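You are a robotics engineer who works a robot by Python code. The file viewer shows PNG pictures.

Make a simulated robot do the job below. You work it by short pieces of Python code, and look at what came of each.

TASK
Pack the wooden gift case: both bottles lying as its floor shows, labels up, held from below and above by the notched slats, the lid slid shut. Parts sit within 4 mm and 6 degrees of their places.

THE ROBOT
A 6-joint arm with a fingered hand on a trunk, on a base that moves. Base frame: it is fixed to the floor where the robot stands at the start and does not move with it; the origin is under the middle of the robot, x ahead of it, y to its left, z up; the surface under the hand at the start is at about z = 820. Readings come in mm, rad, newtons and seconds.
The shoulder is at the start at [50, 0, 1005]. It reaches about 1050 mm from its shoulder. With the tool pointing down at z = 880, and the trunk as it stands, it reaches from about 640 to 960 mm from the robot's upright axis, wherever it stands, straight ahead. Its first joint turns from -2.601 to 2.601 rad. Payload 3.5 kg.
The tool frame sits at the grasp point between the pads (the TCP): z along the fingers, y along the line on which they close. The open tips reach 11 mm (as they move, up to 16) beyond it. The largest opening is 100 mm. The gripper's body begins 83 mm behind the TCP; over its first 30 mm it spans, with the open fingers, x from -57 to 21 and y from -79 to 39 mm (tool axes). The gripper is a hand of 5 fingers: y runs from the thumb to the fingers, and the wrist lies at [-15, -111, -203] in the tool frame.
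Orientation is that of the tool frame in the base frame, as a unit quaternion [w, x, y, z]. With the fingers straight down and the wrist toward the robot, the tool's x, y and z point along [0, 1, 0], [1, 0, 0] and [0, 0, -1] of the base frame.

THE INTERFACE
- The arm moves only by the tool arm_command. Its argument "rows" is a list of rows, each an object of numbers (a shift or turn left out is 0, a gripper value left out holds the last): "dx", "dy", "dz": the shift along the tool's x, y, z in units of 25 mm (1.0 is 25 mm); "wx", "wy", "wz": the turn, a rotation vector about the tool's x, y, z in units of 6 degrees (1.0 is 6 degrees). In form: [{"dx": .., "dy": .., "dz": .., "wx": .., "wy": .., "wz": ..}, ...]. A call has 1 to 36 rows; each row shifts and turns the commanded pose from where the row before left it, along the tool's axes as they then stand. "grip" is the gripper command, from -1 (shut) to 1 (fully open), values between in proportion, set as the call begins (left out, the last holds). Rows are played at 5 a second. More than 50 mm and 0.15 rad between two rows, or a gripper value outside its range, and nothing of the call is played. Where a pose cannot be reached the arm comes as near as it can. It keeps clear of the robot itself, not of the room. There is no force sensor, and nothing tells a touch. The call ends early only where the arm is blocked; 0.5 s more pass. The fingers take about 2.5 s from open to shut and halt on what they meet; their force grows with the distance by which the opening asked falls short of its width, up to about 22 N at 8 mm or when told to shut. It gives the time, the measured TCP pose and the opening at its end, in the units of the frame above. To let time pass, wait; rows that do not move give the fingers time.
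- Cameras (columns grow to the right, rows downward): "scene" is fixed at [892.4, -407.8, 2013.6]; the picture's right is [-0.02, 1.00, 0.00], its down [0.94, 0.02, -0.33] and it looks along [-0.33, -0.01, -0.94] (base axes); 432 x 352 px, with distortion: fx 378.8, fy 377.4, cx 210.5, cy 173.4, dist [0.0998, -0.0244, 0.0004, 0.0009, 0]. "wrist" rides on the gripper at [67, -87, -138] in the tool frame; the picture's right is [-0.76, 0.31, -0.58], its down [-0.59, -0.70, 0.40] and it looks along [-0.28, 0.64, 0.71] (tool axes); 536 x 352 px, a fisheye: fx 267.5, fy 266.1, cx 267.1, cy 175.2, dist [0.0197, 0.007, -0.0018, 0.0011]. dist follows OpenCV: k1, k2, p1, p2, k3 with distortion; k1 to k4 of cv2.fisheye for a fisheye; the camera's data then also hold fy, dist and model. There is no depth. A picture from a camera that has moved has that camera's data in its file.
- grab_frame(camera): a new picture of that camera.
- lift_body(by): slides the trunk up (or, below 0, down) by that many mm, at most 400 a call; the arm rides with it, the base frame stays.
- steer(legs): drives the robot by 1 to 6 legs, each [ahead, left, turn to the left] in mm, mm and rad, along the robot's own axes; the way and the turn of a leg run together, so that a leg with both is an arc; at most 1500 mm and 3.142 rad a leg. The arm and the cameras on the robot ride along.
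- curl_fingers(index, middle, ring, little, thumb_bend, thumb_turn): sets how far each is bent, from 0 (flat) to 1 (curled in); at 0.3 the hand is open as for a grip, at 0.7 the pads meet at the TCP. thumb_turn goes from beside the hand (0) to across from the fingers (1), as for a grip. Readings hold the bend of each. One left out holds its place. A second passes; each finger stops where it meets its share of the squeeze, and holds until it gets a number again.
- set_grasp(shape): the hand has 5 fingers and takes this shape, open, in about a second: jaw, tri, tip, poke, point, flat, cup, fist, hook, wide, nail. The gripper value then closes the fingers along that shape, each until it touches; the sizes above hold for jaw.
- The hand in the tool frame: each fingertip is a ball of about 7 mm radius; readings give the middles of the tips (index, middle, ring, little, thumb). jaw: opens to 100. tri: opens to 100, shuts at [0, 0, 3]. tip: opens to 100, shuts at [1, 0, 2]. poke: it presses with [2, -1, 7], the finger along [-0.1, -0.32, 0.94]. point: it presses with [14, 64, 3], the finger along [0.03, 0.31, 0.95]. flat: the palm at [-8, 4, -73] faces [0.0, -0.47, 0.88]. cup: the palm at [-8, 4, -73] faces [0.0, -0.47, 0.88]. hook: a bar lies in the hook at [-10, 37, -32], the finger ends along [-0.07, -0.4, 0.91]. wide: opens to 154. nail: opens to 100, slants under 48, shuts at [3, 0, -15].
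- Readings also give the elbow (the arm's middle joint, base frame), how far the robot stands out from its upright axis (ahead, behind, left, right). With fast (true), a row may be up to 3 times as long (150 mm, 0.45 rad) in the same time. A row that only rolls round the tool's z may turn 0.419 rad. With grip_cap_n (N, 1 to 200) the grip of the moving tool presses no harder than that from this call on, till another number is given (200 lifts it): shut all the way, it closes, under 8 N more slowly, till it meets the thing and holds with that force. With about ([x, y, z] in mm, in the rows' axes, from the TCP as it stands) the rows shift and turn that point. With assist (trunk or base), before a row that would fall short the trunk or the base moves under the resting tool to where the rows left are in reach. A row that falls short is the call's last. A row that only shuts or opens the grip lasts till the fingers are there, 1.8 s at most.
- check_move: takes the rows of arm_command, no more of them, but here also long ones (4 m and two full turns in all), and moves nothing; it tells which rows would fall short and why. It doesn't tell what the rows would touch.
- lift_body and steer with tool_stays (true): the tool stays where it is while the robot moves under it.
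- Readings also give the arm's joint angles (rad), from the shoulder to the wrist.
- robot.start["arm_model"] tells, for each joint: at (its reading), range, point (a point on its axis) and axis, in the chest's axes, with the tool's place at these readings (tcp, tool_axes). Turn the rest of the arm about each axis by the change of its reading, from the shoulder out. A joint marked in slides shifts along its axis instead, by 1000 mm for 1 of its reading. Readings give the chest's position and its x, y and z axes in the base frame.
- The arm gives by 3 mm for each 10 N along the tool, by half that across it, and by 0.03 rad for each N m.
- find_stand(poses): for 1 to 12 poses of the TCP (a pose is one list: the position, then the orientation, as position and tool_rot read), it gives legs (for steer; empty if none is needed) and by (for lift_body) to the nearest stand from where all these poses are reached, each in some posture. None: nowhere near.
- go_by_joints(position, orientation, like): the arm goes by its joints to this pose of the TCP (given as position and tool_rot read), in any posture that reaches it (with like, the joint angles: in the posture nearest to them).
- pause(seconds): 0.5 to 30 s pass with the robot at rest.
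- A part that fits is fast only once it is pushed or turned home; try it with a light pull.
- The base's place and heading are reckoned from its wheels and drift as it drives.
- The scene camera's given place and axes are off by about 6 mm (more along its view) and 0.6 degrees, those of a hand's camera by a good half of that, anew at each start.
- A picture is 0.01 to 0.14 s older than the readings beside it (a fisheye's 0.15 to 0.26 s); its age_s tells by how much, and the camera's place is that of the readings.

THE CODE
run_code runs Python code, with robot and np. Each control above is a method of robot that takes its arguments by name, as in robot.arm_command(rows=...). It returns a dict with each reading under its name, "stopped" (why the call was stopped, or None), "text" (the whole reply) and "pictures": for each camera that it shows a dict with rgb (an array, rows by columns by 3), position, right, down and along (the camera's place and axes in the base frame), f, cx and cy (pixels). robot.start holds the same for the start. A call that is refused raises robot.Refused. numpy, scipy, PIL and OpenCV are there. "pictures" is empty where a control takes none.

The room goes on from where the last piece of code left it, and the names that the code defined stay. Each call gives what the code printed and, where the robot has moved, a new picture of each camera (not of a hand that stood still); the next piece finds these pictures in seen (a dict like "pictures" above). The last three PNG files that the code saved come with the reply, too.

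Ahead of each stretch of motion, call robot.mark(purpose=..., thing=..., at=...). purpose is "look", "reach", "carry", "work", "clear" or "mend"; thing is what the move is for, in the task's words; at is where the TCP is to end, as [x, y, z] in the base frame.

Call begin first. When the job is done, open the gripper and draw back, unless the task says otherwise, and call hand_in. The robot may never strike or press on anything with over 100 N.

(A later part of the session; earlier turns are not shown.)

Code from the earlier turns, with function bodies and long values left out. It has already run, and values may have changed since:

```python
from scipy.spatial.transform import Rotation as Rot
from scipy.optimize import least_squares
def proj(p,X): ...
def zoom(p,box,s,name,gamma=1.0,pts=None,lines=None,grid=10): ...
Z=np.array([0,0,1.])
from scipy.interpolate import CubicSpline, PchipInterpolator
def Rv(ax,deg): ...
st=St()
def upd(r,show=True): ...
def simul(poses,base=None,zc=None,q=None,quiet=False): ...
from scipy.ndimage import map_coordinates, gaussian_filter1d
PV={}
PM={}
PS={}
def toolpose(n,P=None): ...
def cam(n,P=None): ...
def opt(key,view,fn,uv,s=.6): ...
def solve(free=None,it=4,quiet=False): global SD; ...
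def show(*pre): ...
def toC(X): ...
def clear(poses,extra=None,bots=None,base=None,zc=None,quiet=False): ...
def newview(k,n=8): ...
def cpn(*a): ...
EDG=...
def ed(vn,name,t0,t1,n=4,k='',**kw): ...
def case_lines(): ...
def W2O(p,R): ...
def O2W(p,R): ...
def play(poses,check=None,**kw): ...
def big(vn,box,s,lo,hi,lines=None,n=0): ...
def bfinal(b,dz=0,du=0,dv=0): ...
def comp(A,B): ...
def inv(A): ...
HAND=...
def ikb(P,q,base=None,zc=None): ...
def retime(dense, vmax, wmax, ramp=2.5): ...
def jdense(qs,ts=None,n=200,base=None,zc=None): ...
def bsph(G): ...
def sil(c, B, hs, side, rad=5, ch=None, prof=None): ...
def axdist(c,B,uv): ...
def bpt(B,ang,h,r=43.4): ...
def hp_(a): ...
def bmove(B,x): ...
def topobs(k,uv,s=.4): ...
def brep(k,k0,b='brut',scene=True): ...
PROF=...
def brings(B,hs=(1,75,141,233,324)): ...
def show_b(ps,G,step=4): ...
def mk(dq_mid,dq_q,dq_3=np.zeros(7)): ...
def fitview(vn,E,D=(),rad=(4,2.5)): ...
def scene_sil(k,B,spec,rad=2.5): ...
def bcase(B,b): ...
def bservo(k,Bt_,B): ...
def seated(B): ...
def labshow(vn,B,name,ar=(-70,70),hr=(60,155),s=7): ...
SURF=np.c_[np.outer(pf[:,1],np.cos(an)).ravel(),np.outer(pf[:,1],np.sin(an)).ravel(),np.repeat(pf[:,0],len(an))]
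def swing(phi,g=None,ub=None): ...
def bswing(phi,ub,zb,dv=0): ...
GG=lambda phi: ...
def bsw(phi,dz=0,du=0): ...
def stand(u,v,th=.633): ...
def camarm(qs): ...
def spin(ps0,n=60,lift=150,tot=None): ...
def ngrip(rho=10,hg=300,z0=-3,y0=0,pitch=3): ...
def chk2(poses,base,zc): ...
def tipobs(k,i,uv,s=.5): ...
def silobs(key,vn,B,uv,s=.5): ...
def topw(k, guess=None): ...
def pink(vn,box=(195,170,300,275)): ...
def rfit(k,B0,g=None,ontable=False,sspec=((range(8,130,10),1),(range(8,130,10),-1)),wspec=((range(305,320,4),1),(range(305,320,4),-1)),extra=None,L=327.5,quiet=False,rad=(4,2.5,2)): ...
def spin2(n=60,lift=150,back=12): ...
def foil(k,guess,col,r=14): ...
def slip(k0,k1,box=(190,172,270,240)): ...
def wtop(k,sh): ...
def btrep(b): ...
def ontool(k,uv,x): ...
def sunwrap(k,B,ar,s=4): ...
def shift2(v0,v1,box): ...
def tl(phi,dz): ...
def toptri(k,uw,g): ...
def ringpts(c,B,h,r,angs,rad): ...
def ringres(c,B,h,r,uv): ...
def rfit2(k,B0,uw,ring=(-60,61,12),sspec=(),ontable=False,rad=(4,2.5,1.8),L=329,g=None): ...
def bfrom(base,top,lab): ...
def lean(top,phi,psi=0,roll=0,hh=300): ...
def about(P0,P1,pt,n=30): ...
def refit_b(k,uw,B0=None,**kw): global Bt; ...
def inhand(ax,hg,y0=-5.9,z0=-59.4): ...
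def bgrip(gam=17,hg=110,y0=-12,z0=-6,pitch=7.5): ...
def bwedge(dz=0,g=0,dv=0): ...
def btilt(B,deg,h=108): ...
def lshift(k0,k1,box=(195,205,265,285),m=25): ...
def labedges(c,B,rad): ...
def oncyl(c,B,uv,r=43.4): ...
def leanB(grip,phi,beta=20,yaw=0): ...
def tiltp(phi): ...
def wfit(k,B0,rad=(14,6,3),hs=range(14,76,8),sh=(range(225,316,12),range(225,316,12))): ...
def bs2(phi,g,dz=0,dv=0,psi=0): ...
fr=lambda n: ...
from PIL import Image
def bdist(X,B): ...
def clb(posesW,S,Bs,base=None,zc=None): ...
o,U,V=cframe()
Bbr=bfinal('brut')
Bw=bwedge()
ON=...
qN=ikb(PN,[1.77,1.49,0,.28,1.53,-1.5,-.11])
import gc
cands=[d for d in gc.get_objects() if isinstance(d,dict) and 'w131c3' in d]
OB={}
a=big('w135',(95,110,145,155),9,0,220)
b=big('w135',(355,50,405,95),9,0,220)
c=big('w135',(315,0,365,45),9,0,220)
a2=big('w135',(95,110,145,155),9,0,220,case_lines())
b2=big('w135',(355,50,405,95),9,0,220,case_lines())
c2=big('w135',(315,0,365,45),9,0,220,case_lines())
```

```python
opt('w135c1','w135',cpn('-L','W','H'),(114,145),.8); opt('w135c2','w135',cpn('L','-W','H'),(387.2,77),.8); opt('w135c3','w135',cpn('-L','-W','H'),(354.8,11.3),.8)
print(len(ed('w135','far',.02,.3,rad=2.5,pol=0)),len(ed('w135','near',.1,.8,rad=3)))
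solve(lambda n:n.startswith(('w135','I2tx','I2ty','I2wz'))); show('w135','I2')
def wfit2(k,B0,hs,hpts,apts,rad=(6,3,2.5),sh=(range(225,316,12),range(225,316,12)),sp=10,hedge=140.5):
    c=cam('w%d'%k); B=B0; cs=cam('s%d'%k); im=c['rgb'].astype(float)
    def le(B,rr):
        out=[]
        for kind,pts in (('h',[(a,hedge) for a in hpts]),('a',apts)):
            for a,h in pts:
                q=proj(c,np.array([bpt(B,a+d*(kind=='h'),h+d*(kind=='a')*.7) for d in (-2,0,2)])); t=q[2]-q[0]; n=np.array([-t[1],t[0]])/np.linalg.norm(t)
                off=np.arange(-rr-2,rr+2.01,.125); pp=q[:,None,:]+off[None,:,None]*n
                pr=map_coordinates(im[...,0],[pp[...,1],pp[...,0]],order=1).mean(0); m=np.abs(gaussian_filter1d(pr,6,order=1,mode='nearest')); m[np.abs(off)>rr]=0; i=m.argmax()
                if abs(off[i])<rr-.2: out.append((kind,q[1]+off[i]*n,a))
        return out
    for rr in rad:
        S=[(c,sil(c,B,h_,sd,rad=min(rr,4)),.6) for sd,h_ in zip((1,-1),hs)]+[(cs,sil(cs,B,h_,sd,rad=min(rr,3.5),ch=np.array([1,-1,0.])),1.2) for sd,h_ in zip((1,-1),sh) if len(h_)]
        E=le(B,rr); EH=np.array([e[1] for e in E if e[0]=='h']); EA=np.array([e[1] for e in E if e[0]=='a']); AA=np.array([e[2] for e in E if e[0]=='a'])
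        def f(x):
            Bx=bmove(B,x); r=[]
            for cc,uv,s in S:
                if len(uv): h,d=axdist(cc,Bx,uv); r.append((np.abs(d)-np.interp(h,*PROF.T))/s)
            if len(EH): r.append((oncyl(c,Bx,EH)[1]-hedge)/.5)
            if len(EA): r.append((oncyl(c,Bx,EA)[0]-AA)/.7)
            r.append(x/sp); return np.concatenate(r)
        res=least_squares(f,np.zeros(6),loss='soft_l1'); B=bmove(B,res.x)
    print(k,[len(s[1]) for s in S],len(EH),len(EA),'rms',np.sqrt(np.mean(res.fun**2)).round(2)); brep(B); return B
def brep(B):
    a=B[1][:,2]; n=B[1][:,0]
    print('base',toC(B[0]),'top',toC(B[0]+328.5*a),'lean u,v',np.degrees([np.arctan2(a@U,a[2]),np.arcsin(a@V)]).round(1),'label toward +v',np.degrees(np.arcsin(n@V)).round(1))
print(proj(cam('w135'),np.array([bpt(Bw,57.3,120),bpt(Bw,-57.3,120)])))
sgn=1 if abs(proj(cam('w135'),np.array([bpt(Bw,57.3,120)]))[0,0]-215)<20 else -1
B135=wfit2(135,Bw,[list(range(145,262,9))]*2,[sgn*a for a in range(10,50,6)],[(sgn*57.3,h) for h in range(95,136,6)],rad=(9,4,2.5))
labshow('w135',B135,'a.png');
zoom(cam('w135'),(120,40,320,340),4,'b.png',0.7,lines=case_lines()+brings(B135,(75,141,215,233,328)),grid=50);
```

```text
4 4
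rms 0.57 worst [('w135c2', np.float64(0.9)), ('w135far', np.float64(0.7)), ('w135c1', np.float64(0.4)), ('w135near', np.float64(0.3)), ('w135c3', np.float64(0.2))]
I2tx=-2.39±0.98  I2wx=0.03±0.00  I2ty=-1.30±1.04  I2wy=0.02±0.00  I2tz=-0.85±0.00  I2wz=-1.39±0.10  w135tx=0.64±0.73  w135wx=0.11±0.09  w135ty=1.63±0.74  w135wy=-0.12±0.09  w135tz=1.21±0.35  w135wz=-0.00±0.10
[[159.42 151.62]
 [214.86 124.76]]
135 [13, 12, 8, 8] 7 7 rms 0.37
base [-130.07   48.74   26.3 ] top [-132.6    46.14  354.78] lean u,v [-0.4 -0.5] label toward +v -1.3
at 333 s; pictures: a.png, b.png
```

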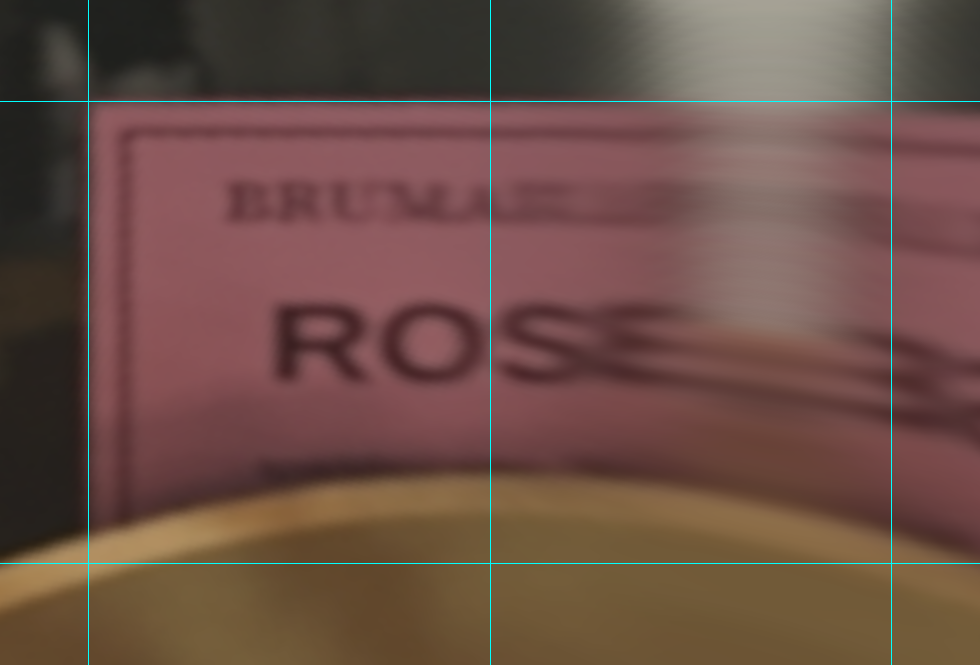

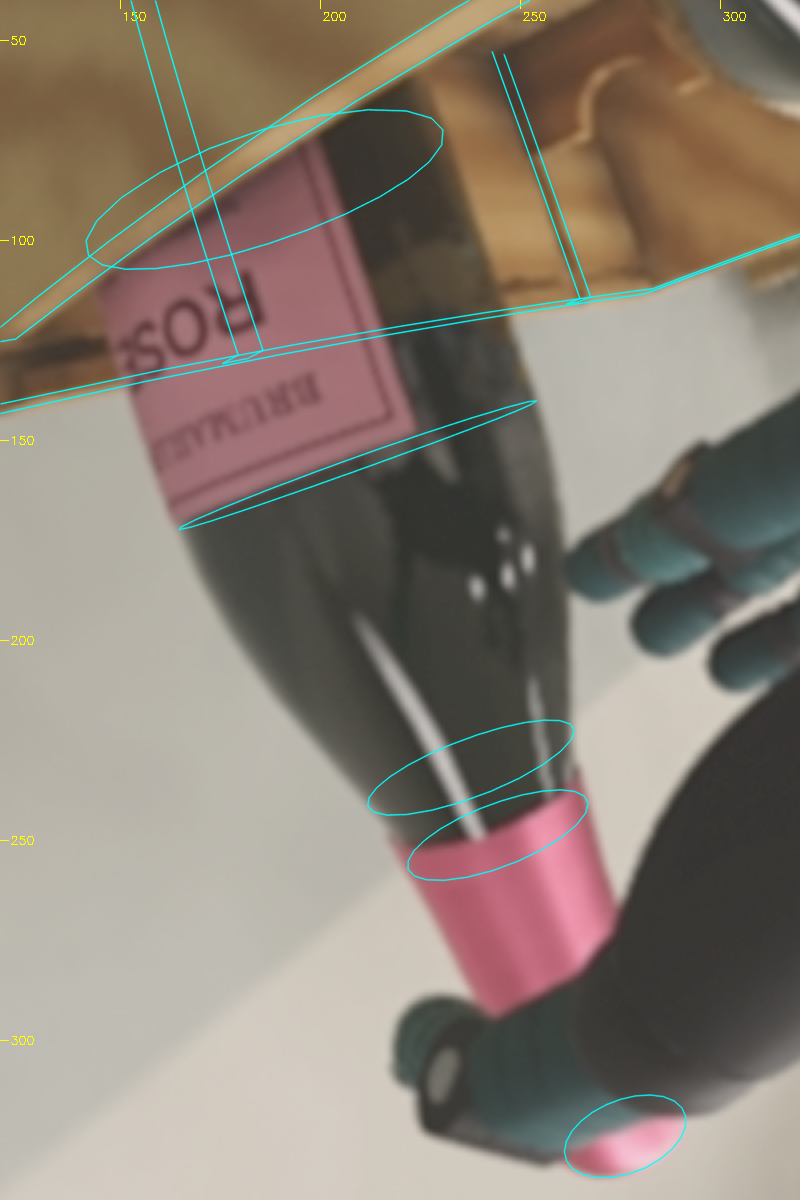

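```python
CNk=np.array([[6,24,4,7],[-11,24,4,7],[-28,24,0,7],[0,-26,3,7],[6,38,-33,8],[-11,43,-32,8],[-28,38,-35,8],[0,-37,-20,9],[0,-42,-55,13],[-43,15,-30,7],[14,20,-68,10]],float)
ONk=np.array([[6,32,4,7],[-11,32,4,7],[-28,32,0,7],[0,-36,3,7],[6,41,-34,8],[-11,47,-33,8],[-28,41,-35,8],[0,-43,-20,9],[0,-44,-55,13],[-43,15,-30,7],[14,20,-68,10]],float)
Bf=bfinal('rose'); print(toC(Bf[0]),toC(bsw(90)[0]))
for rho in (8,13,18,23,28):
    G=ngrip(rho,308,-6.5,-1,3); P=comp(Bf,G); print('rho',rho)
    for S in (CNk,ONk):
        a=clear([P],S,bots={},quiet=True); X=np.c_[P[0]+S[:,:3]@P[1].T,S[:,3]]; Xh=np.c_[P[0]+HAND[:,:3]@P[1].T,HAND[:,3]]
        print('  ',a['held/case'],a['hand/case'],'brut',bdist(X,Bbr).min().round(1),bdist(X,Bbr).argmin(),bdist(Xh,Bbr).min().round(1))
    qs=simul([W2O(*comp(bsw(p),G)) for p in range(0,91,10)],q=qN); print('  camarm',camarm(qs).min().round(0))
```

```text
[-162.12   48.8    57.6 ] [-162.1    48.8    57.06]
rho 8
   (-0.0, 0, 10) (2.1, 0, 8) brut 8.8 7 12.1
   (-0.9, 0, 5) (2.1, 0, 8) brut 2.8 7 12.1
n 10 min margins [0.81 0.64 9.   0.17 1.33 0.45 2.57] min|q6| 0.52 end q [ 1.15  1.3   0.    0.1   0.16 -0.52 -0.29] max step [0.08 0.07 0.   0.04 0.24 0.14 0.11]
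  camarm 45.0
rho 13
   (-0.0, 0, 10) (2.1, 0, 8) brut 4.4 8 6.3
   (-0.0, 0, 10) (2.1, 0, 8) brut 1.9 7 6.3
n 10 min margins [0.81 0.61 9.   0.25 1.33 0.53 2.52] min|q6| 0.41 end q [ 1.15  1.28  0.    0.09  0.23 -0.41 -0.35] max step [0.08 0.08 0.   0.04 0.25 0.15 0.11]
  camarm 46.0
rho 18
   (-0.0, 0, 10) (2.1, 0, 8) brut -0.9 8 0.4
   (-0.0, 0, 10) (2.1, 0, 8) brut -2.8 8 0.4
n 10 min margins [0.81 0.58 9.   0.28 1.32 0.62 2.43] min|q6| 0.3 end q [ 1.16  1.25  0.    0.08  0.35 -0.3  -0.47] max step [0.08 0.08 0.   0.04 0.24 0.15 0.09]
  camarm 47.0
rho 23
   (-0.0, 0, 10) (2.1, 0, 8) brut -5.9 8 -5.5
   (-0.0, 0, 10) (2.1, 0, 8) brut -7.9 8 -5.5
n 10 min margins [0.81 0.55 9.   0.23 1.31 0.71 2.26] min|q6| 0.2 end q [ 1.16  1.21  0.    0.07  0.62 -0.2  -0.73] max step [0.08 0.08 0.   0.04 0.16 0.15 0.09]
  camarm 48.0
rho 28
   (-0.0, 0, 10) (-9.1, 0, 1) brut -10.5 8 -11.2
   (-0.0, 0, 10) (-9.1, 0, 1) brut -12.0 8 -11.2
n 10 min margins [0.82 0.51 9.   0.2  1.31 0.8  1.66] min|q6| 0.13 end q [ 1.16  1.18  0.    0.07  1.24 -0.13 -1.35] max step [0.08 0.08 0.   0.04 0.17 0.14 0.32]
  camarm 49.0
at 333 s; pictures: none, as the robot has not moved
```

```python
GN=ngrip(15,309,-7,-1,-3)
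PN=W2O(*comp(B135,GN)); qN=ikb(PN,qN)
Ppre=(PN[0]-PN[1][:,2]*50,PN[1]); qpre=ikb(Ppre,qN); qp2=ikb((PN[0]-PN[1][:,2]*22,PN[1]),qN)
qs0=ikb((st.cp,st.cR),st.r['joint angles']); print(qs0,qpre,qN)
qm2=np.array([1.885,1.44,0,.275,1.52,-1.62,1.0]); qm3=qpre+[.03,-.012,0,0,0,-.02,.25]
dense=jdense([qs0,qm2,qm3,qpre,qp2,qN],[0,.4,.64,.77,.89,1],240); dW=[O2W(*p) for p in dense]
clear(dW,ON,bots={}); clb(dW[:200],ON,{'rose':B135}); clb(dW[200:],ON,{'rose':B135})
vm=np.interp(np.arange(240),[0,150,185,240],[35,30,18,9])
ps=retime([(st.cp,st.cR)]+dense[1:],vm,.135,2.5); qs=simul(ps); print(len(ps),camarm(qs).min())
P=comp(Bf,GN); print(clear([P],CNk,bots={},quiet=True))
qs=simul([W2O(*comp(bsw(p),GN)) for p in range(0,91,10)],q=qN)
```

```text
[ 1.88  1.36  0.    0.24  1.47 -1.66  2.33] [ 1.82  1.46  0.    0.29  1.63 -1.49 -0.08] [ 1.76  1.46  0.    0.26  1.64 -1.43 -0.09]
{'hand/case': (56.1, 0, 5), 'held/case': (58.0, 0, 10)}
{'hand/rose': (57.4, 199, 8), 'fing/rose': (12.0, 9, 0)}
{'hand/rose': (25.2, 39, 8), 'fing/rose': (-1.6, 39, 9)}
n 26 min margins [0.68 0.7  9.   0.17 1.22 0.35 0.69] min|q6| 1.43 end q [ 1.76  1.46  0.    0.26  1.64 -1.43 -0.09] max step [0.02 0.01 0.   0.01 0.02 0.02 0.13]
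26 47.01651652317902
{'hand/case': (7.2, 0, 8), 'hand/table': (82.7, 0, 8), 'hand/rack': (270.7, 0, 9), 'arm/case': (71.2, 0, 0), 'arm/table': (191.6, 0, 0), 'arm/rack': (368.7, 0, 0), 'held/case': (5.4, 0, 10), 'held/table': (34.5, 0, 3), 'held/rack': (302.1, 0, 0)}
n 10 min margins [0.81 0.6  9.   0.27 1.24 0.56 2.39] min|q6| 0.42 end q [ 1.19  1.26  0.    0.09  0.53 -0.42 -0.59] max step [0.08 0.07 0.   0.03 0.17 0.15 0.09]
at 333 s; pictures: none, as the robot has not moved
```

```python
play(ps)
newview(136)
print('bottle top shift',shift2('s135','s136',(92,140,125,175)))
zoom(cam('w136'),(0,0,536,352),2.3,'a.png',0.7,lines=case_lines()+brings(B135,(75,141,233,328)),grid=50);
```

```text
t 338.3 stopped None pos [ 499.5 -699.9 1155.8] err [-0.32 -1.3  -0.77] rot err deg [-0.13 -0.2  -0.08] gap 77.3
 q [1.763, 1.463, 0.0, 0.26, 1.641, -1.431, -0.089] chest [-80.8, -180.2, 1208.9] base [-80.5, -175.6, 0.665]
 tips [[5.5, 45.0, 3.1], [-10.5, 45.0, 3.7], [-27.5, 45.1, -0.1], [-31.3, -19.1, -54.8], [0.2, -46.8, 3.3]] bend [0.39, 0.4, 0.4, 1.0, 0.39, 1.0]
bottle top shift (array([0., 0.]), 0.994)
at 338 s; pictures: scene, wrist, a.png
```

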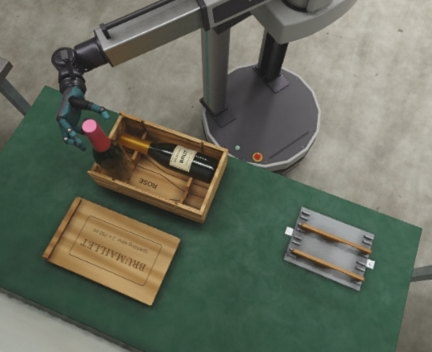

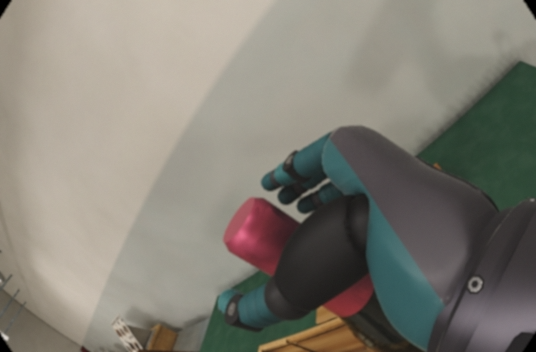

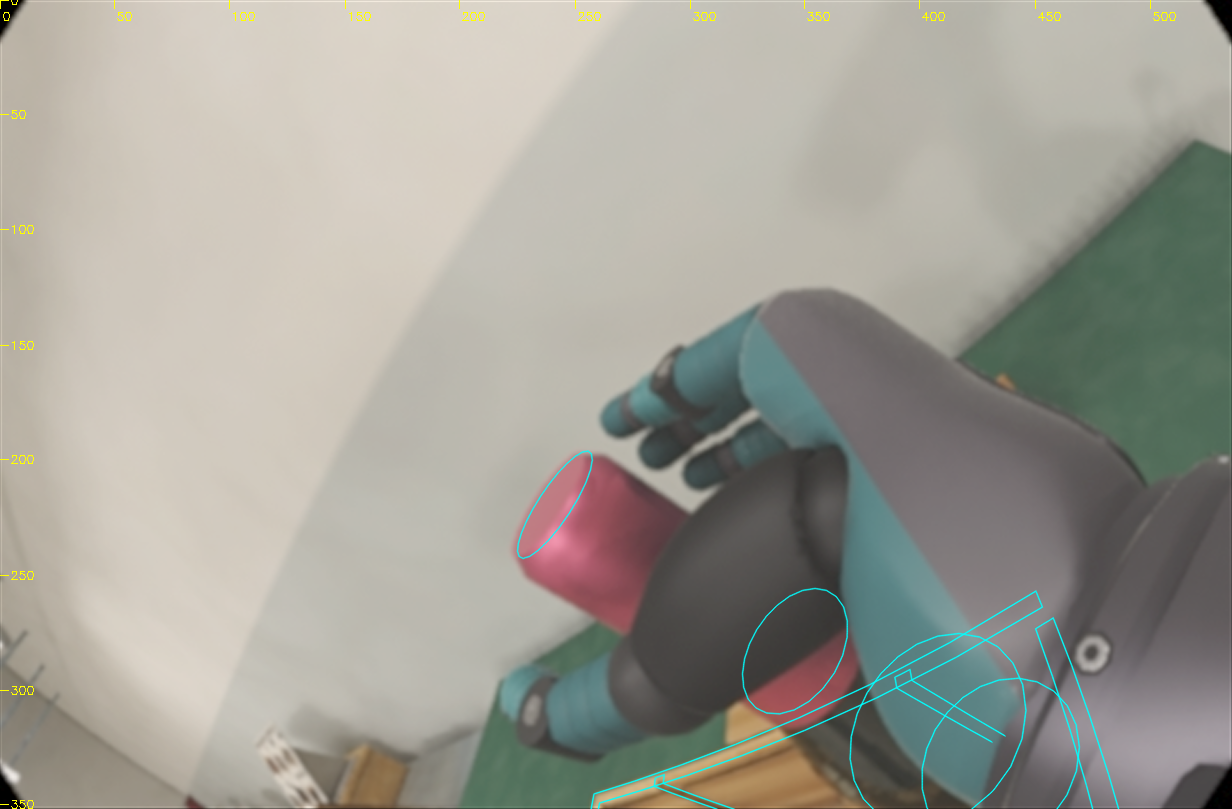

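```python
print(comp(inv(toolpose('w136')),(B135[0]+309*B135[1][:,2],B135[1]))[0])
upd(robot.curl_fingers(index=.66,middle=.66,ring=.66,little=1,thumb_bend=.66,thumb_turn=1))
newview(137)
print('bottle top shift',shift2('s136','s137',(84,116,104,134)),shift2('w136','w137',(220,195,285,262)))
zoom(cam('w137'),(180,130,400,352),4,'a.png',0.7,lines=brings(B135,(233,328)),grid=50);
```

```text
[-0.42 -0.98 -6.01]
t 339.5 stopped None pos [ 498.8 -700.7 1158.9] err [-1.02 -2.1   2.33] rot err deg [-0.28 -0.46  0.35] gap 35.4
 q [1.763, 1.463, 0.0, 0.26, 1.642, -1.436, -0.093] chest [-81.1, -180.1, 1208.9] base [-80.5, -175.6, 0.665]
 tips [[7.0, 28.0, 5.6], [-11.2, 25.1, 7.7], [-29.0, 26.8, 1.6], [-31.3, -19.1, -54.8], [-0.6, -20.9, 5.8]] bend [0.51, 0.53, 0.53, 1.0, 0.68, 1.0]
bottle top shift (array([-0.5,  0.9]), 0.967) (array([ 1.9, -4. ]), 0.856)
at 339 s; pictures: scene, wrist, a.png
```

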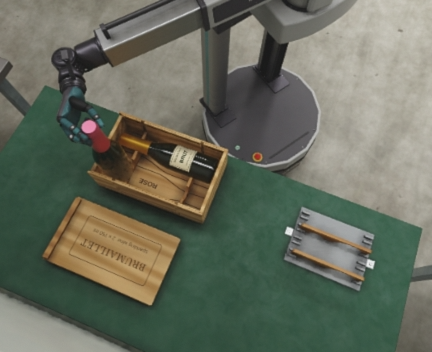

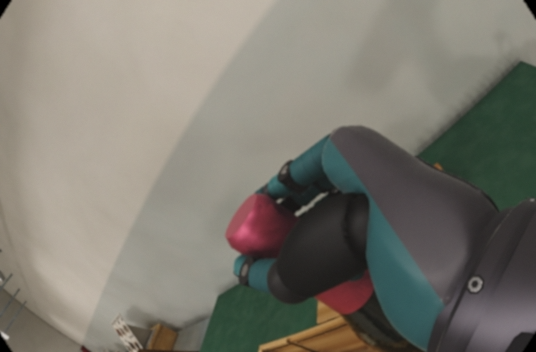

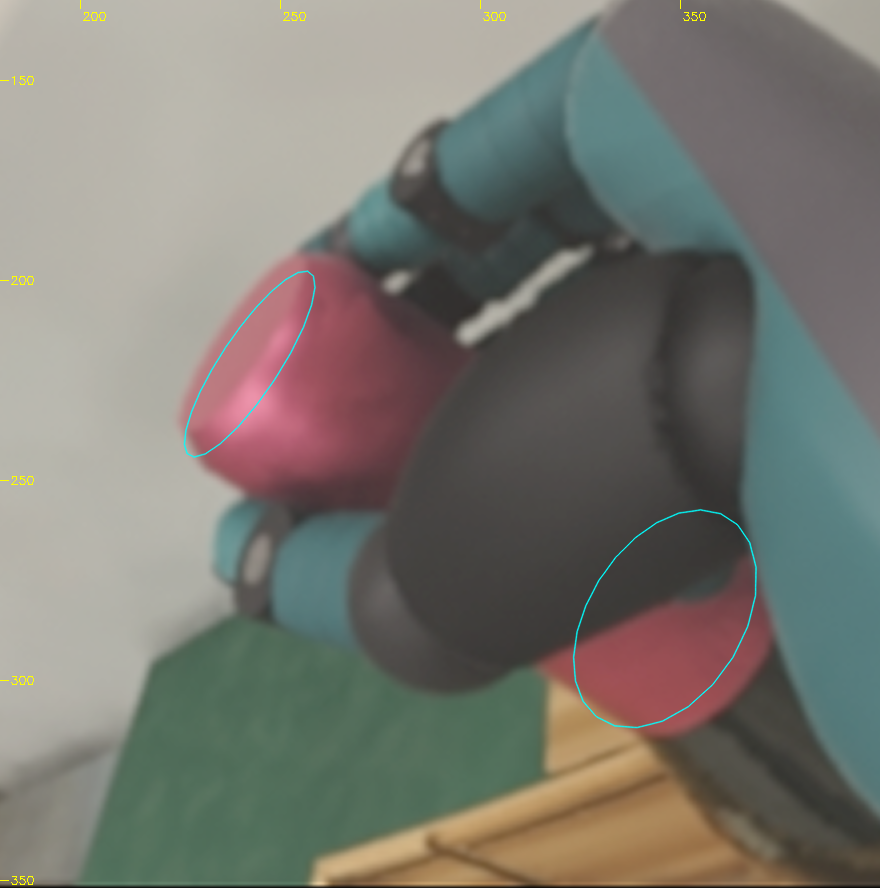

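```python
def bfrom(base,top,n):
    a=(top-base)/np.linalg.norm(top-base); n=n-a*(n@a); n/=np.linalg.norm(n); return np.array(base),np.c_[n,np.cross(a,n),a]
Bc=bfrom(B135[0],B135[0]+328.5*B135[1][:,2]-.4*U+2.6*V,B135[1][:,0]); brep(Bc)
G=comp(inv(Bc),toolpose('w137')); print(G[0],comp(inv(toolpose('w137')),(Bc[0]+309*Bc[1][:,2],Bc[1]))[0])
PH=np.arange(0,90.1,3); gg=np.interp(PH,[0,6,15,60,78,84,90],[0,1.5,4,4,5,6,10])
TB=np.array([swing(p,g)[:2] for p,g in zip(PH,gg)]); TB[-1]=(-162.6,57.1)
TBs=TB.copy(); TBs[1:-1]=.25*TB[:-2]+.5*TB[1:-1]+.25*TB[2:]
print(np.c_[PH,TBs,[swing(p,g)[2] for p,g in zip(PH,gg)]].round(1).tolist())
fTB=PchipInterpolator(PH,TBs)
def btip(phi,roll=0,du=0,dv=0,dz=0):
    ub,zb=fTB(phi); B=bswing(phi,ub+du,zb+dz,dv); return B[0],B[1]@Rv(Z,roll)
off0=st.cp-W2O(*toolpose('w137'))[0]; dR0=st.cR@W2O(*toolpose('w137'))[1].T; print(off0)
d0=comp(Bc,inv(btip(0)))
def tipcmd(phi):
    P=W2O(*comp(btip(phi),G)); w=np.clip(1-phi/14,0,1)
    P0=W2O(*comp(btip(0),G)); return P[0]+w*(st_cp0-P0[0])+(1-w)*np.array([0,0,.5]),Rot.from_rotvec(w*Rot.from_matrix(st_cR0@P0[1].T).as_rotvec()).as_matrix()@P[1]
st_cp0,st_cR0=st.cp.copy(),st.cR.copy(); print(st_cp0-W2O(*comp(btip(0),G))[0])
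dense=[tipcmd(p) for p in np.linspace(0,48,97)]
ps=retime(dense,16,.06,3); qs=simul(ps); print(len(ps))
clear([O2W(*tipcmd(p)) for p in np.linspace(0,90,31)],CNk,bots={});clb([O2W(*tipcmd(p)) for p in np.linspace(0,90,31)],CNk,{'brut':Bbr});
X=np.array([toC(btip(p)[0]+SURF@btip(p)[1].T) for p in PH]); print([round(172.7-x[x[:,2]<126,0].max(),1) for x in X[-8:]])
```

```text
base [-130.07   48.74   26.3 ] top [-133.     48.74  354.79] lean u,v [-0.5 -0. ] label toward +v -1.3
[ -5.53   0.38 311.  ] [-1.72  1.   -5.54]
[[0.0, -129.8, 27.2, 1.0], [3.0, -129.4, 29.0, 1.0], [6.0, -129.1, 30.5, 1.0], [9.0, -128.8, 31.9, 1.0], [12.0, -128.6, 33.3, 1.0], [15.0, -128.7, 34.5, 1.0], [18.0, -129.3, 35.2, 1.0], [21.0, -130.3, 35.8, 1.0], [24.0, -131.3, 36.4, 1.0], [27.0, -132.4, 36.9, 1.0], [30.0, -133.5, 37.4, 1.0], [33.0, -134.8, 38.0, 1.0], [36.0, -136.2, 38.5, 1.0], [39.0, -137.6, 39.0, 1.0], [42.0, -139.1, 39.0, 1.0], [45.0, -140.6, 38.4, 1.0], [48.0, -142.2, 38.0, 1.0], [51.0, -143.9, 38.5, 0.0], [54.0, -145.7, 39.8, 0.0], [57.0, -147.4, 41.2, 0.0], [60.0, -149.2, 42.5, 0.0], [63.0, -150.9, 43.6, 0.0], [66.0, -152.7, 44.7, 0.0], [69.0, -154.4, 45.7, 0.0], [72.0, -156.2, 46.7, 0.0], [75.0, -158.0, 47.5, 0.0], [78.0, -159.7, 48.2, 0.0], [81.0, -161.3, 49.2, 0.0], [84.0, -162.4, 51.2, 1.0], [87.0, -162.7, 54.0, 1.0], [90.0, -162.6, 57.1, 2.0]]
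[ 0.37  1.25 -1.62]
[-0.51 -1.68 -2.45]
n 25 min margins [0.8  0.8  9.   0.28 1.23 0.58 2.51] min|q6| 1.03 end q [ 1.46  1.5   0.    0.12  1.1  -1.03 -0.49] max step [0.02 0.01 0.   0.01 0.03 0.03 0.02]
25
{'hand/case': (6.7, 30, 8), 'held/case': (4.0, 30, 10), 'held/table': (35.6, 30, 3)}
{'hand/brut': (3.1, 30, 8), 'fing/brut': (1.2, 30, 8)}
[np.float64(61.2), np.float64(20.8), np.float64(12.4), np.float64(11.0), np.float64(10.3), np.float64(10.1), np.float64(10.0), np.float64(10.3)]
at 339 s; pictures: none, as the robot has not moved
```

```python
robot.mark(purpose='carry',thing='rosé bottle',at=tipcmd(90)[0].tolist())
play(ps)
newview(138)
Bn=comp(toolpose('w138'),inv(G)); brep(Bn)
print('neck slip',shift2('w137','w138',(228,198,280,255)),'case',shift2('s135','s138',(190,150,230,225)))
zoom(cam('s138'),(80,90,200,200),8,'b.png',gamma=.7,grid=20,lines=brings(Bn,(4,75,141,215,329)));
zoom(cam('w138'),(0,0,536,352),2.3,'a.png',0.7,lines=case_lines()+brings(Bn,(75,141,233,328)),grid=50);
```

```text
t 344.9 stopped None pos [ 563.7 -494.5 1061.5] err [-3.49 -3.82 -1.74] rot err deg [0.21 0.29 0.1 ] gap 34.6
 q [1.459, 1.499, 0.0, 0.112, 1.1, -1.035, -0.492] chest [-79.9, -179.0, 1210.2] base [-80.5, -175.8, 0.665]
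 tips [[6.3, 29.2, 5.1], [-11.6, 25.7, 6.2], [-30.2, 27.0, 1.2], [-31.3, -19.1, -54.8], [-2.2, -20.4, 6.2]] bend [0.5, 0.53, 0.53, 1.0, 0.69, 1.0]
base [-144.26   47.1    36.64] top [ 99.31  47.62 257.08] lean u,v [47.9  0.1] label toward +v 0.3
neck slip (array([4., 0.]), 0.418) case (array([0.1, 0. ]), 0.99)
at 345 s; pictures: scene, wrist, b.png, a.png
```

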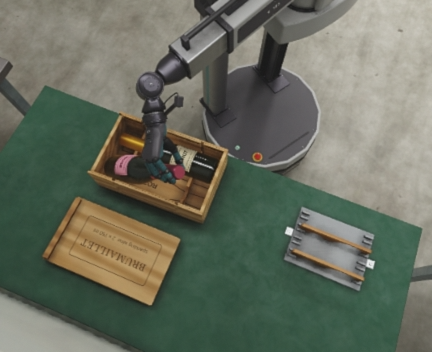

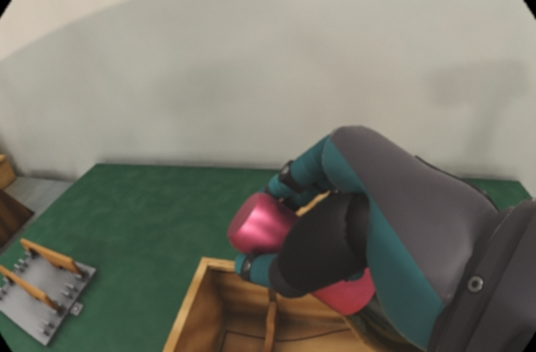

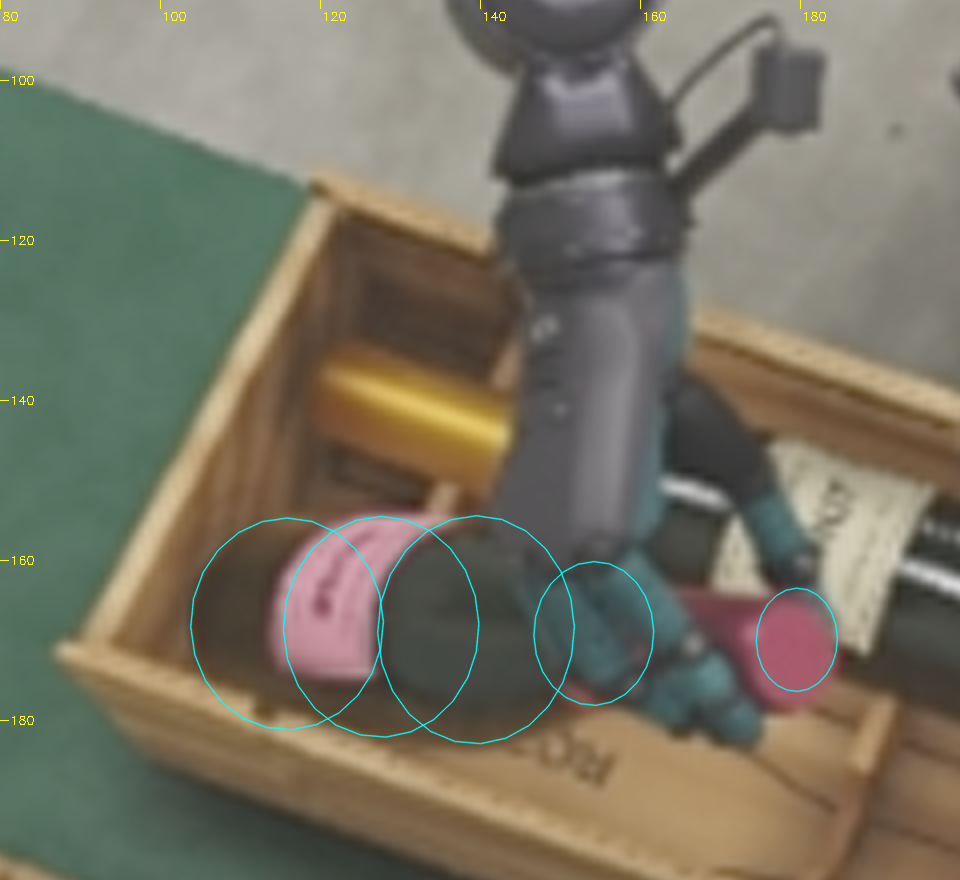

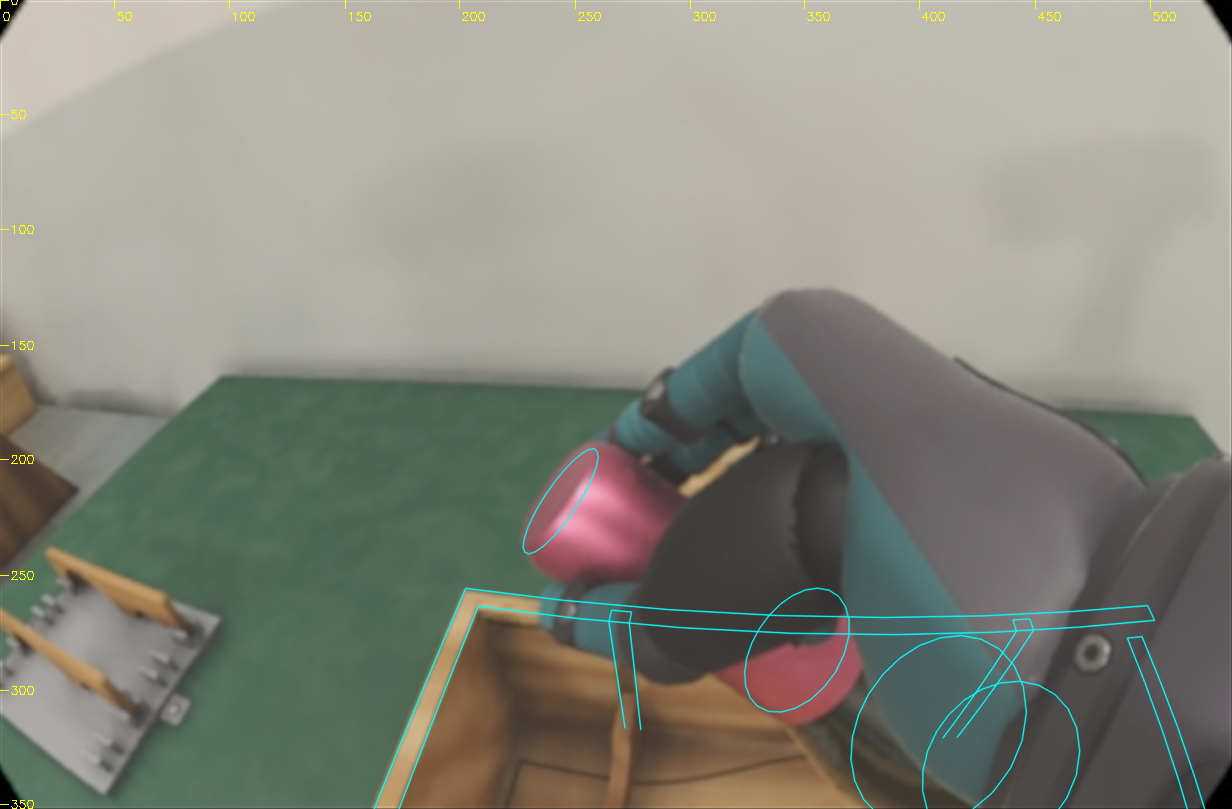

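```python
Bq=bfrom(btip(48)[0]-1.5*U,Bn[0]+328.5*Bn[1][:,2]+1.5*V,Bn[1][:,0]); brep(Bq)
im=labshow('s138',Bq,'a.png',ar=(-90,90),hr=(55,160),s=6)
print(np.round(Bq[1][:,1]@V,2))
zoom(cam('s138'),(100,140,150,190),18,'b.png',gamma=.8,grid=10,lines=[np.array([bpt(Bq,a,h) for a in np.linspace(-57.3,57.3,13)]) for h in (74.5,140.5)]+[np.array([bpt(Bq,a,h) for h in (74.5,140.5)]) for a in (-57.3,0,57.3)]);
```

```text
base [-143.75   48.8    37.98] top [100.25  49.12 257.93] lean u,v [48.   0.1] label toward +v 0.3
1.0
at 345 s; pictures: a.png, b.png
```

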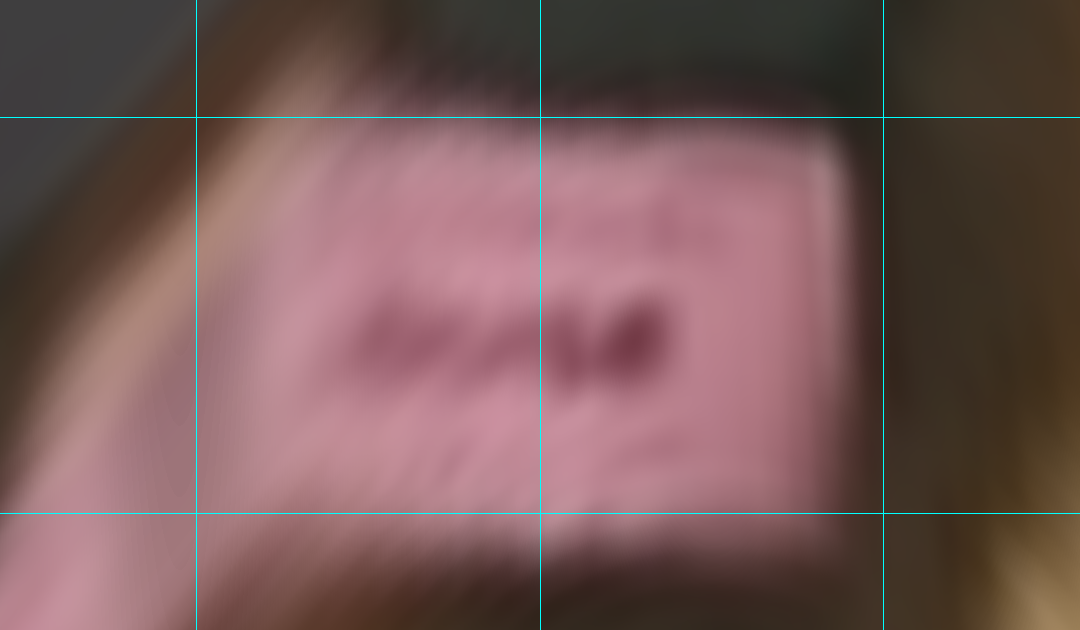

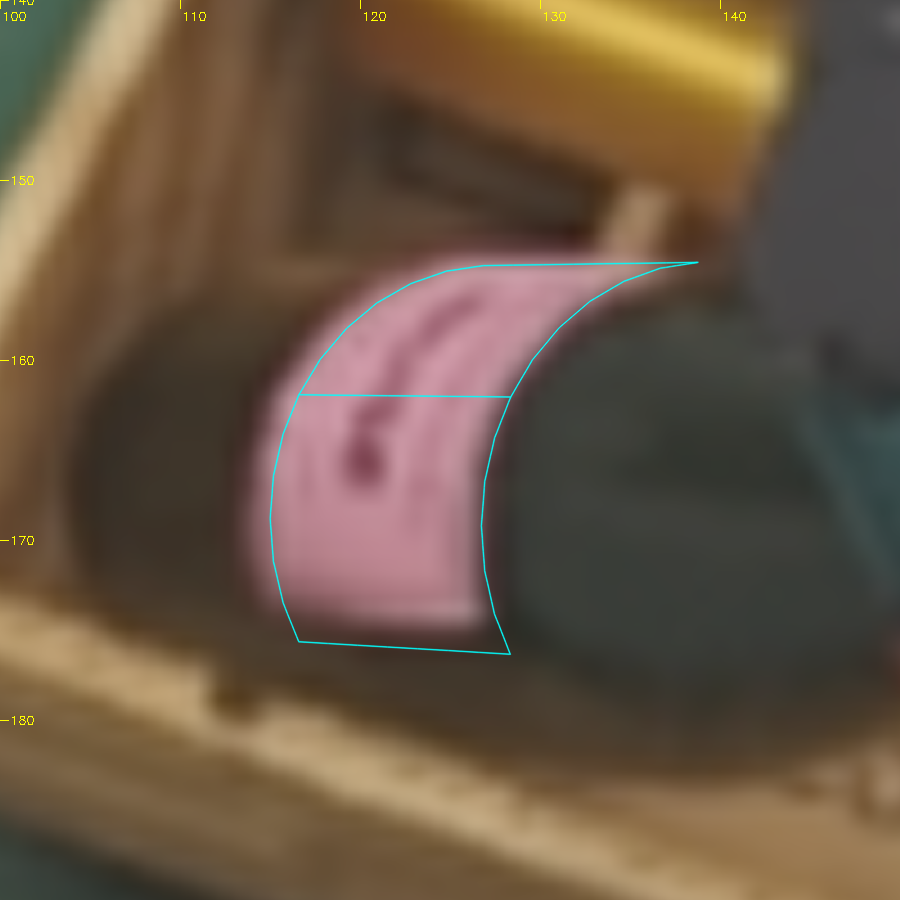

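```python
def tipcmd2(phi,roll,off):
    P=W2O(*comp(btip(phi,roll),G)); return P[0]+off,P[1]
Uo,Vo=W2O(np.zeros(3),np.c_[U,V,Z])[1][:,:2].T
dense=[tipcmd2(p,np.interp(p,[48,52,78],[0,0,5]),np.array([0,0,.5])+Vo*np.interp(p,[48,70],[0,.5])) for p in np.linspace(48,81,67)]
print(dense[0][0]-st.cp)
ps=retime(dense,13,.05,3); qs=simul(ps); print(len(ps))
fin=[O2W(*tipcmd2(p,5,0)) for p in (78,81,84,87,90)]
CN2=CNk.copy(); CN2[:3,1]+=3; CN2[4:7,1]+=2
for P in fin: print(clear([P],CN2[:10],bots={},quiet=True)['held/case'],end=' ')
play(ps)
newview(139)
Bn=comp(toolpose('w139'),inv(G)); brep(Bn)
print('case',shift2('s135','s139',(85,165,140,200)))
zoom(cam('s139'),(90,110,230,230),8,'b.png',gamma=.7,grid=20,lines=brings(Bn,(4,75,141,215,329)));
zoom(cam('w139'),(0,0,536,352),2.3,'a.png',0.7,lines=case_lines()+brings(Bn,(75,141,233,328)),grid=50);
```

```text
[0. 0. 0.]
n 21 min margins [1.11 0.69 9.   0.37 1.77 0.98 2.45] min|q6| 0.66 end q [ 1.24  1.35  0.    0.09  0.59 -0.66 -0.54] max step [0.01 0.01 0.   0.   0.03 0.02 0.01]
21
(12.2, 0, 5) (4.0, 0, 5) (3.7, 0, 5) (3.7, 0, 5) (3.7, 0, 5) t 349.4 stopped None pos [ 583.4 -438.4  913.4] err [-0.56  0.82 -0.27] rot err deg [ 0.16 -0.03  0.66] gap 34.5
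 q [1.236, 1.354, 0.0, 0.093, 0.599, -0.667, -0.552] chest [-78.5, -178.8, 1209.3] base [-80.5, -175.6, 0.665]
 tips [[7.0, 29.1, 5.1], [-10.8, 26.2, 7.2], [-28.9, 26.8, 1.3], [-31.3, -19.1, -54.8], [0.6, -19.7, 7.0]] bend [0.5, 0.53, 0.54, 1.0, 0.69, 1.0]
base [-161.04   52.28   48.92] top [163.27  48.62 101.08] lean u,v [80.9 -0.6] label toward +v 5.1
case (array([-0.3,  0. ]), 0.677)
at 349 s; pictures: scene, wrist, b.png, a.png
```

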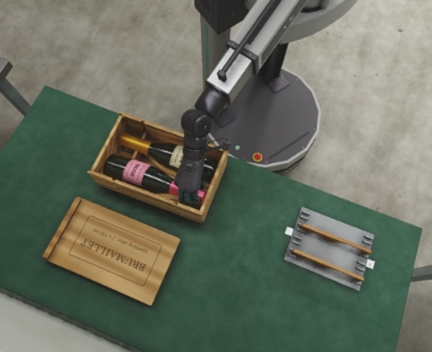

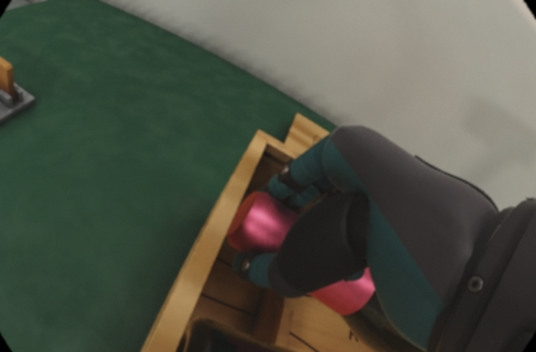

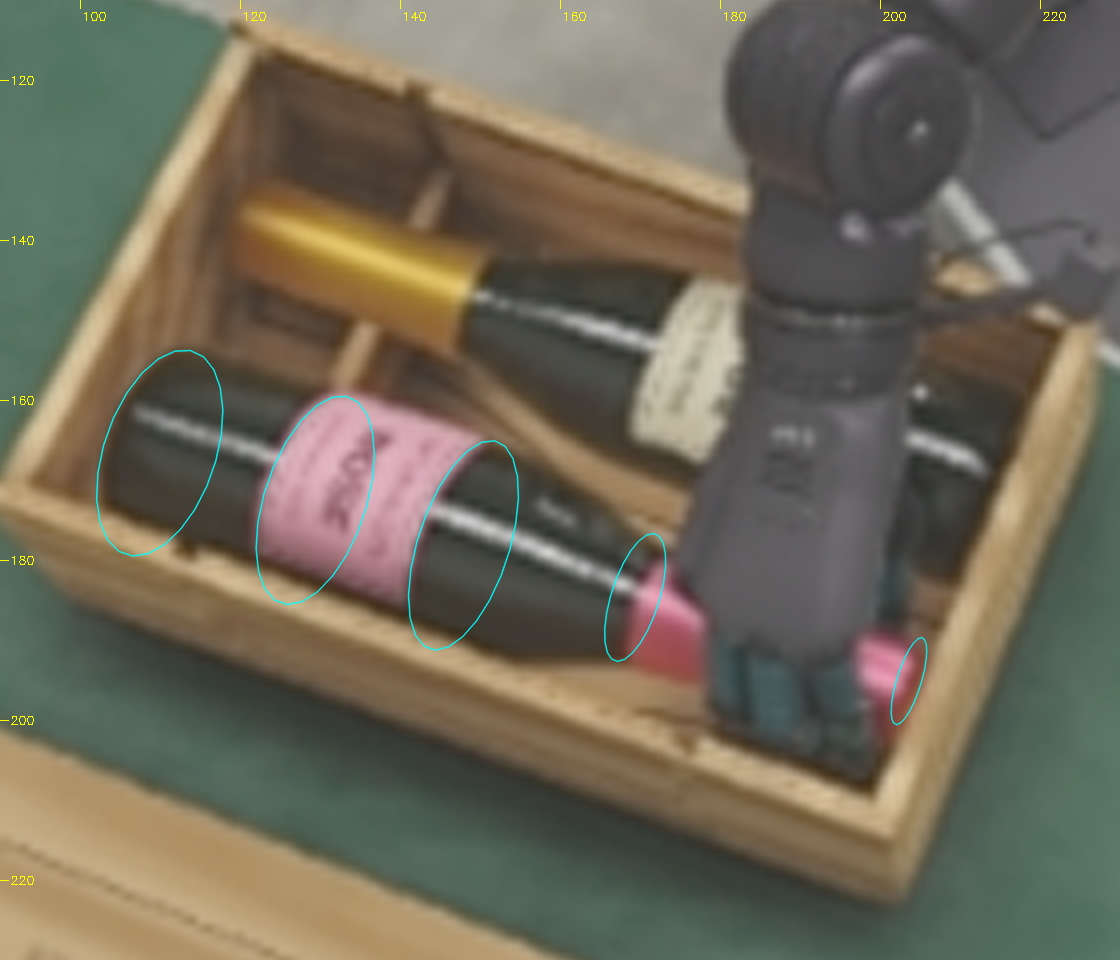

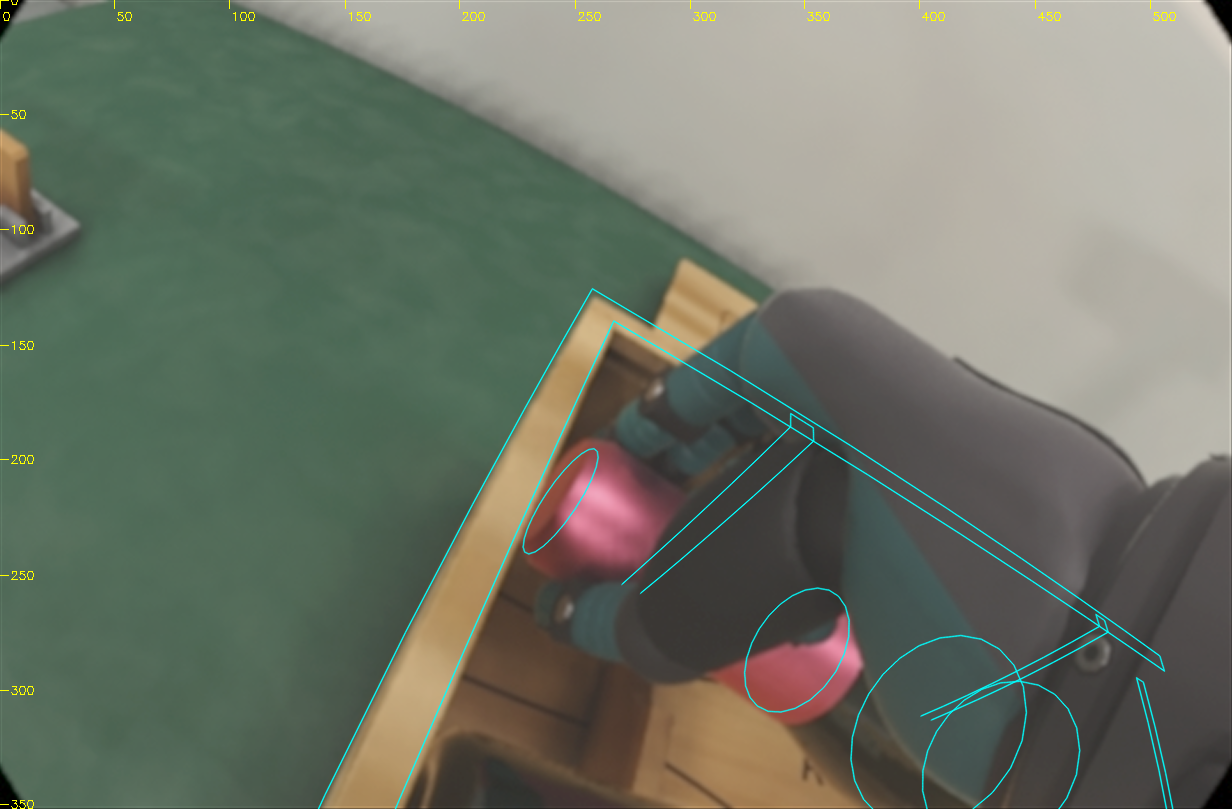

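```python
for rr in (5,2.5):
    print([len(ed('w139',nm,a,b,rad=rr,n=n)) for nm,a,b,n in (('endp',.03,.6,5),('endpi',.08,.2,2),('far',.01,.05,2),('fari',.035,.075,2))],len(ed('w139','endpi',.42,.6,k='2',rad=rr,n=2)))
    solve(lambda n:n.startswith(('w139','w135','I2tx','I2ty','I2wz')))
show('w139','I2')
Bn=comp(toolpose('w139'),inv(G)); brep(Bn)
top=Bn[0]+328.5*Bn[1][:,2]
Bq=bfrom(btip(81)[0],top,Bn[1][:,0]); Bq=(top-328.5*Bq[1][:,2],Bq[1]); 
n0=Z-Bq[1][:,2]*Bq[1][2,2]; Bq=bfrom(Bq[0],top,n0); brep(Bq)
im=labshow('s139',Bq,'a.png',ar=(-90,90),hr=(55,160),s=6)
zoom(cam('w139'),(130,110,400,352),4,'b.png',0.7,lines=case_lines()+brings(Bq,(233,328)),grid=50);
P=toolpose('w139'); print(clear([P],CN2[:10],bots={},quiet=True))
```

```text
[5, 2, 2, 2] 2
rms 0.82 worst [('w139endp', np.float64(1.4)), ('w139endpi2', np.float64(1.0)), ('w135c2', np.float64(0.9)), ('w135far', np.float64(0.8)), ('w139fari', np.float64(0.6)), ('w135c3', np.float64(0.5))]
[5, 2, 2, 2] 2
rms 0.8 worst [('w139endp', np.float64(1.4)), ('w139endpi2', np.float64(1.0)), ('w135c2', np.float64(0.9)), ('w135far', np.float64(0.8)), ('w139fari', np.float64(0.6)), ('w135c3', np.float64(0.5))]
I2tx=-1.62±0.84  I2wx=0.03±0.00  I2ty=-1.35±0.91  I2wy=0.02±0.00  I2tz=-0.85±0.00  I2wz=-1.36±0.08  w139tx=1.35±0.68  w139wx=-0.01±0.12  w139ty=-0.15±0.64  w139wy=-0.02±0.12  w139tz=0.94±0.53  w139wz=0.09±0.10
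base [-160.04   54.71   49.8 ] top [164.27  50.35 101.96] lean u,v [80.9 -0.8] label toward +v 5.1
base [-160.01   48.8    49.46] top [164.27  50.35 101.96] lean u,v [80.8  0.3] label toward +v -0.0
{'hand/case': (23.9, 0, 8), 'hand/table': (128.4, 0, 8), 'hand/rack': (317.8, 0, 9), 'arm/case': (113.0, 0, 0), 'arm/table': (237.9, 0, 2), 'arm/rack': (408.8, 0, 0), 'held/case': (2.4, 0, 5), 'held/table': (79.4, 0, 3), 'held/rack': (303.1, 0, 0)}
at 349 s; pictures: a.png, b.png
```

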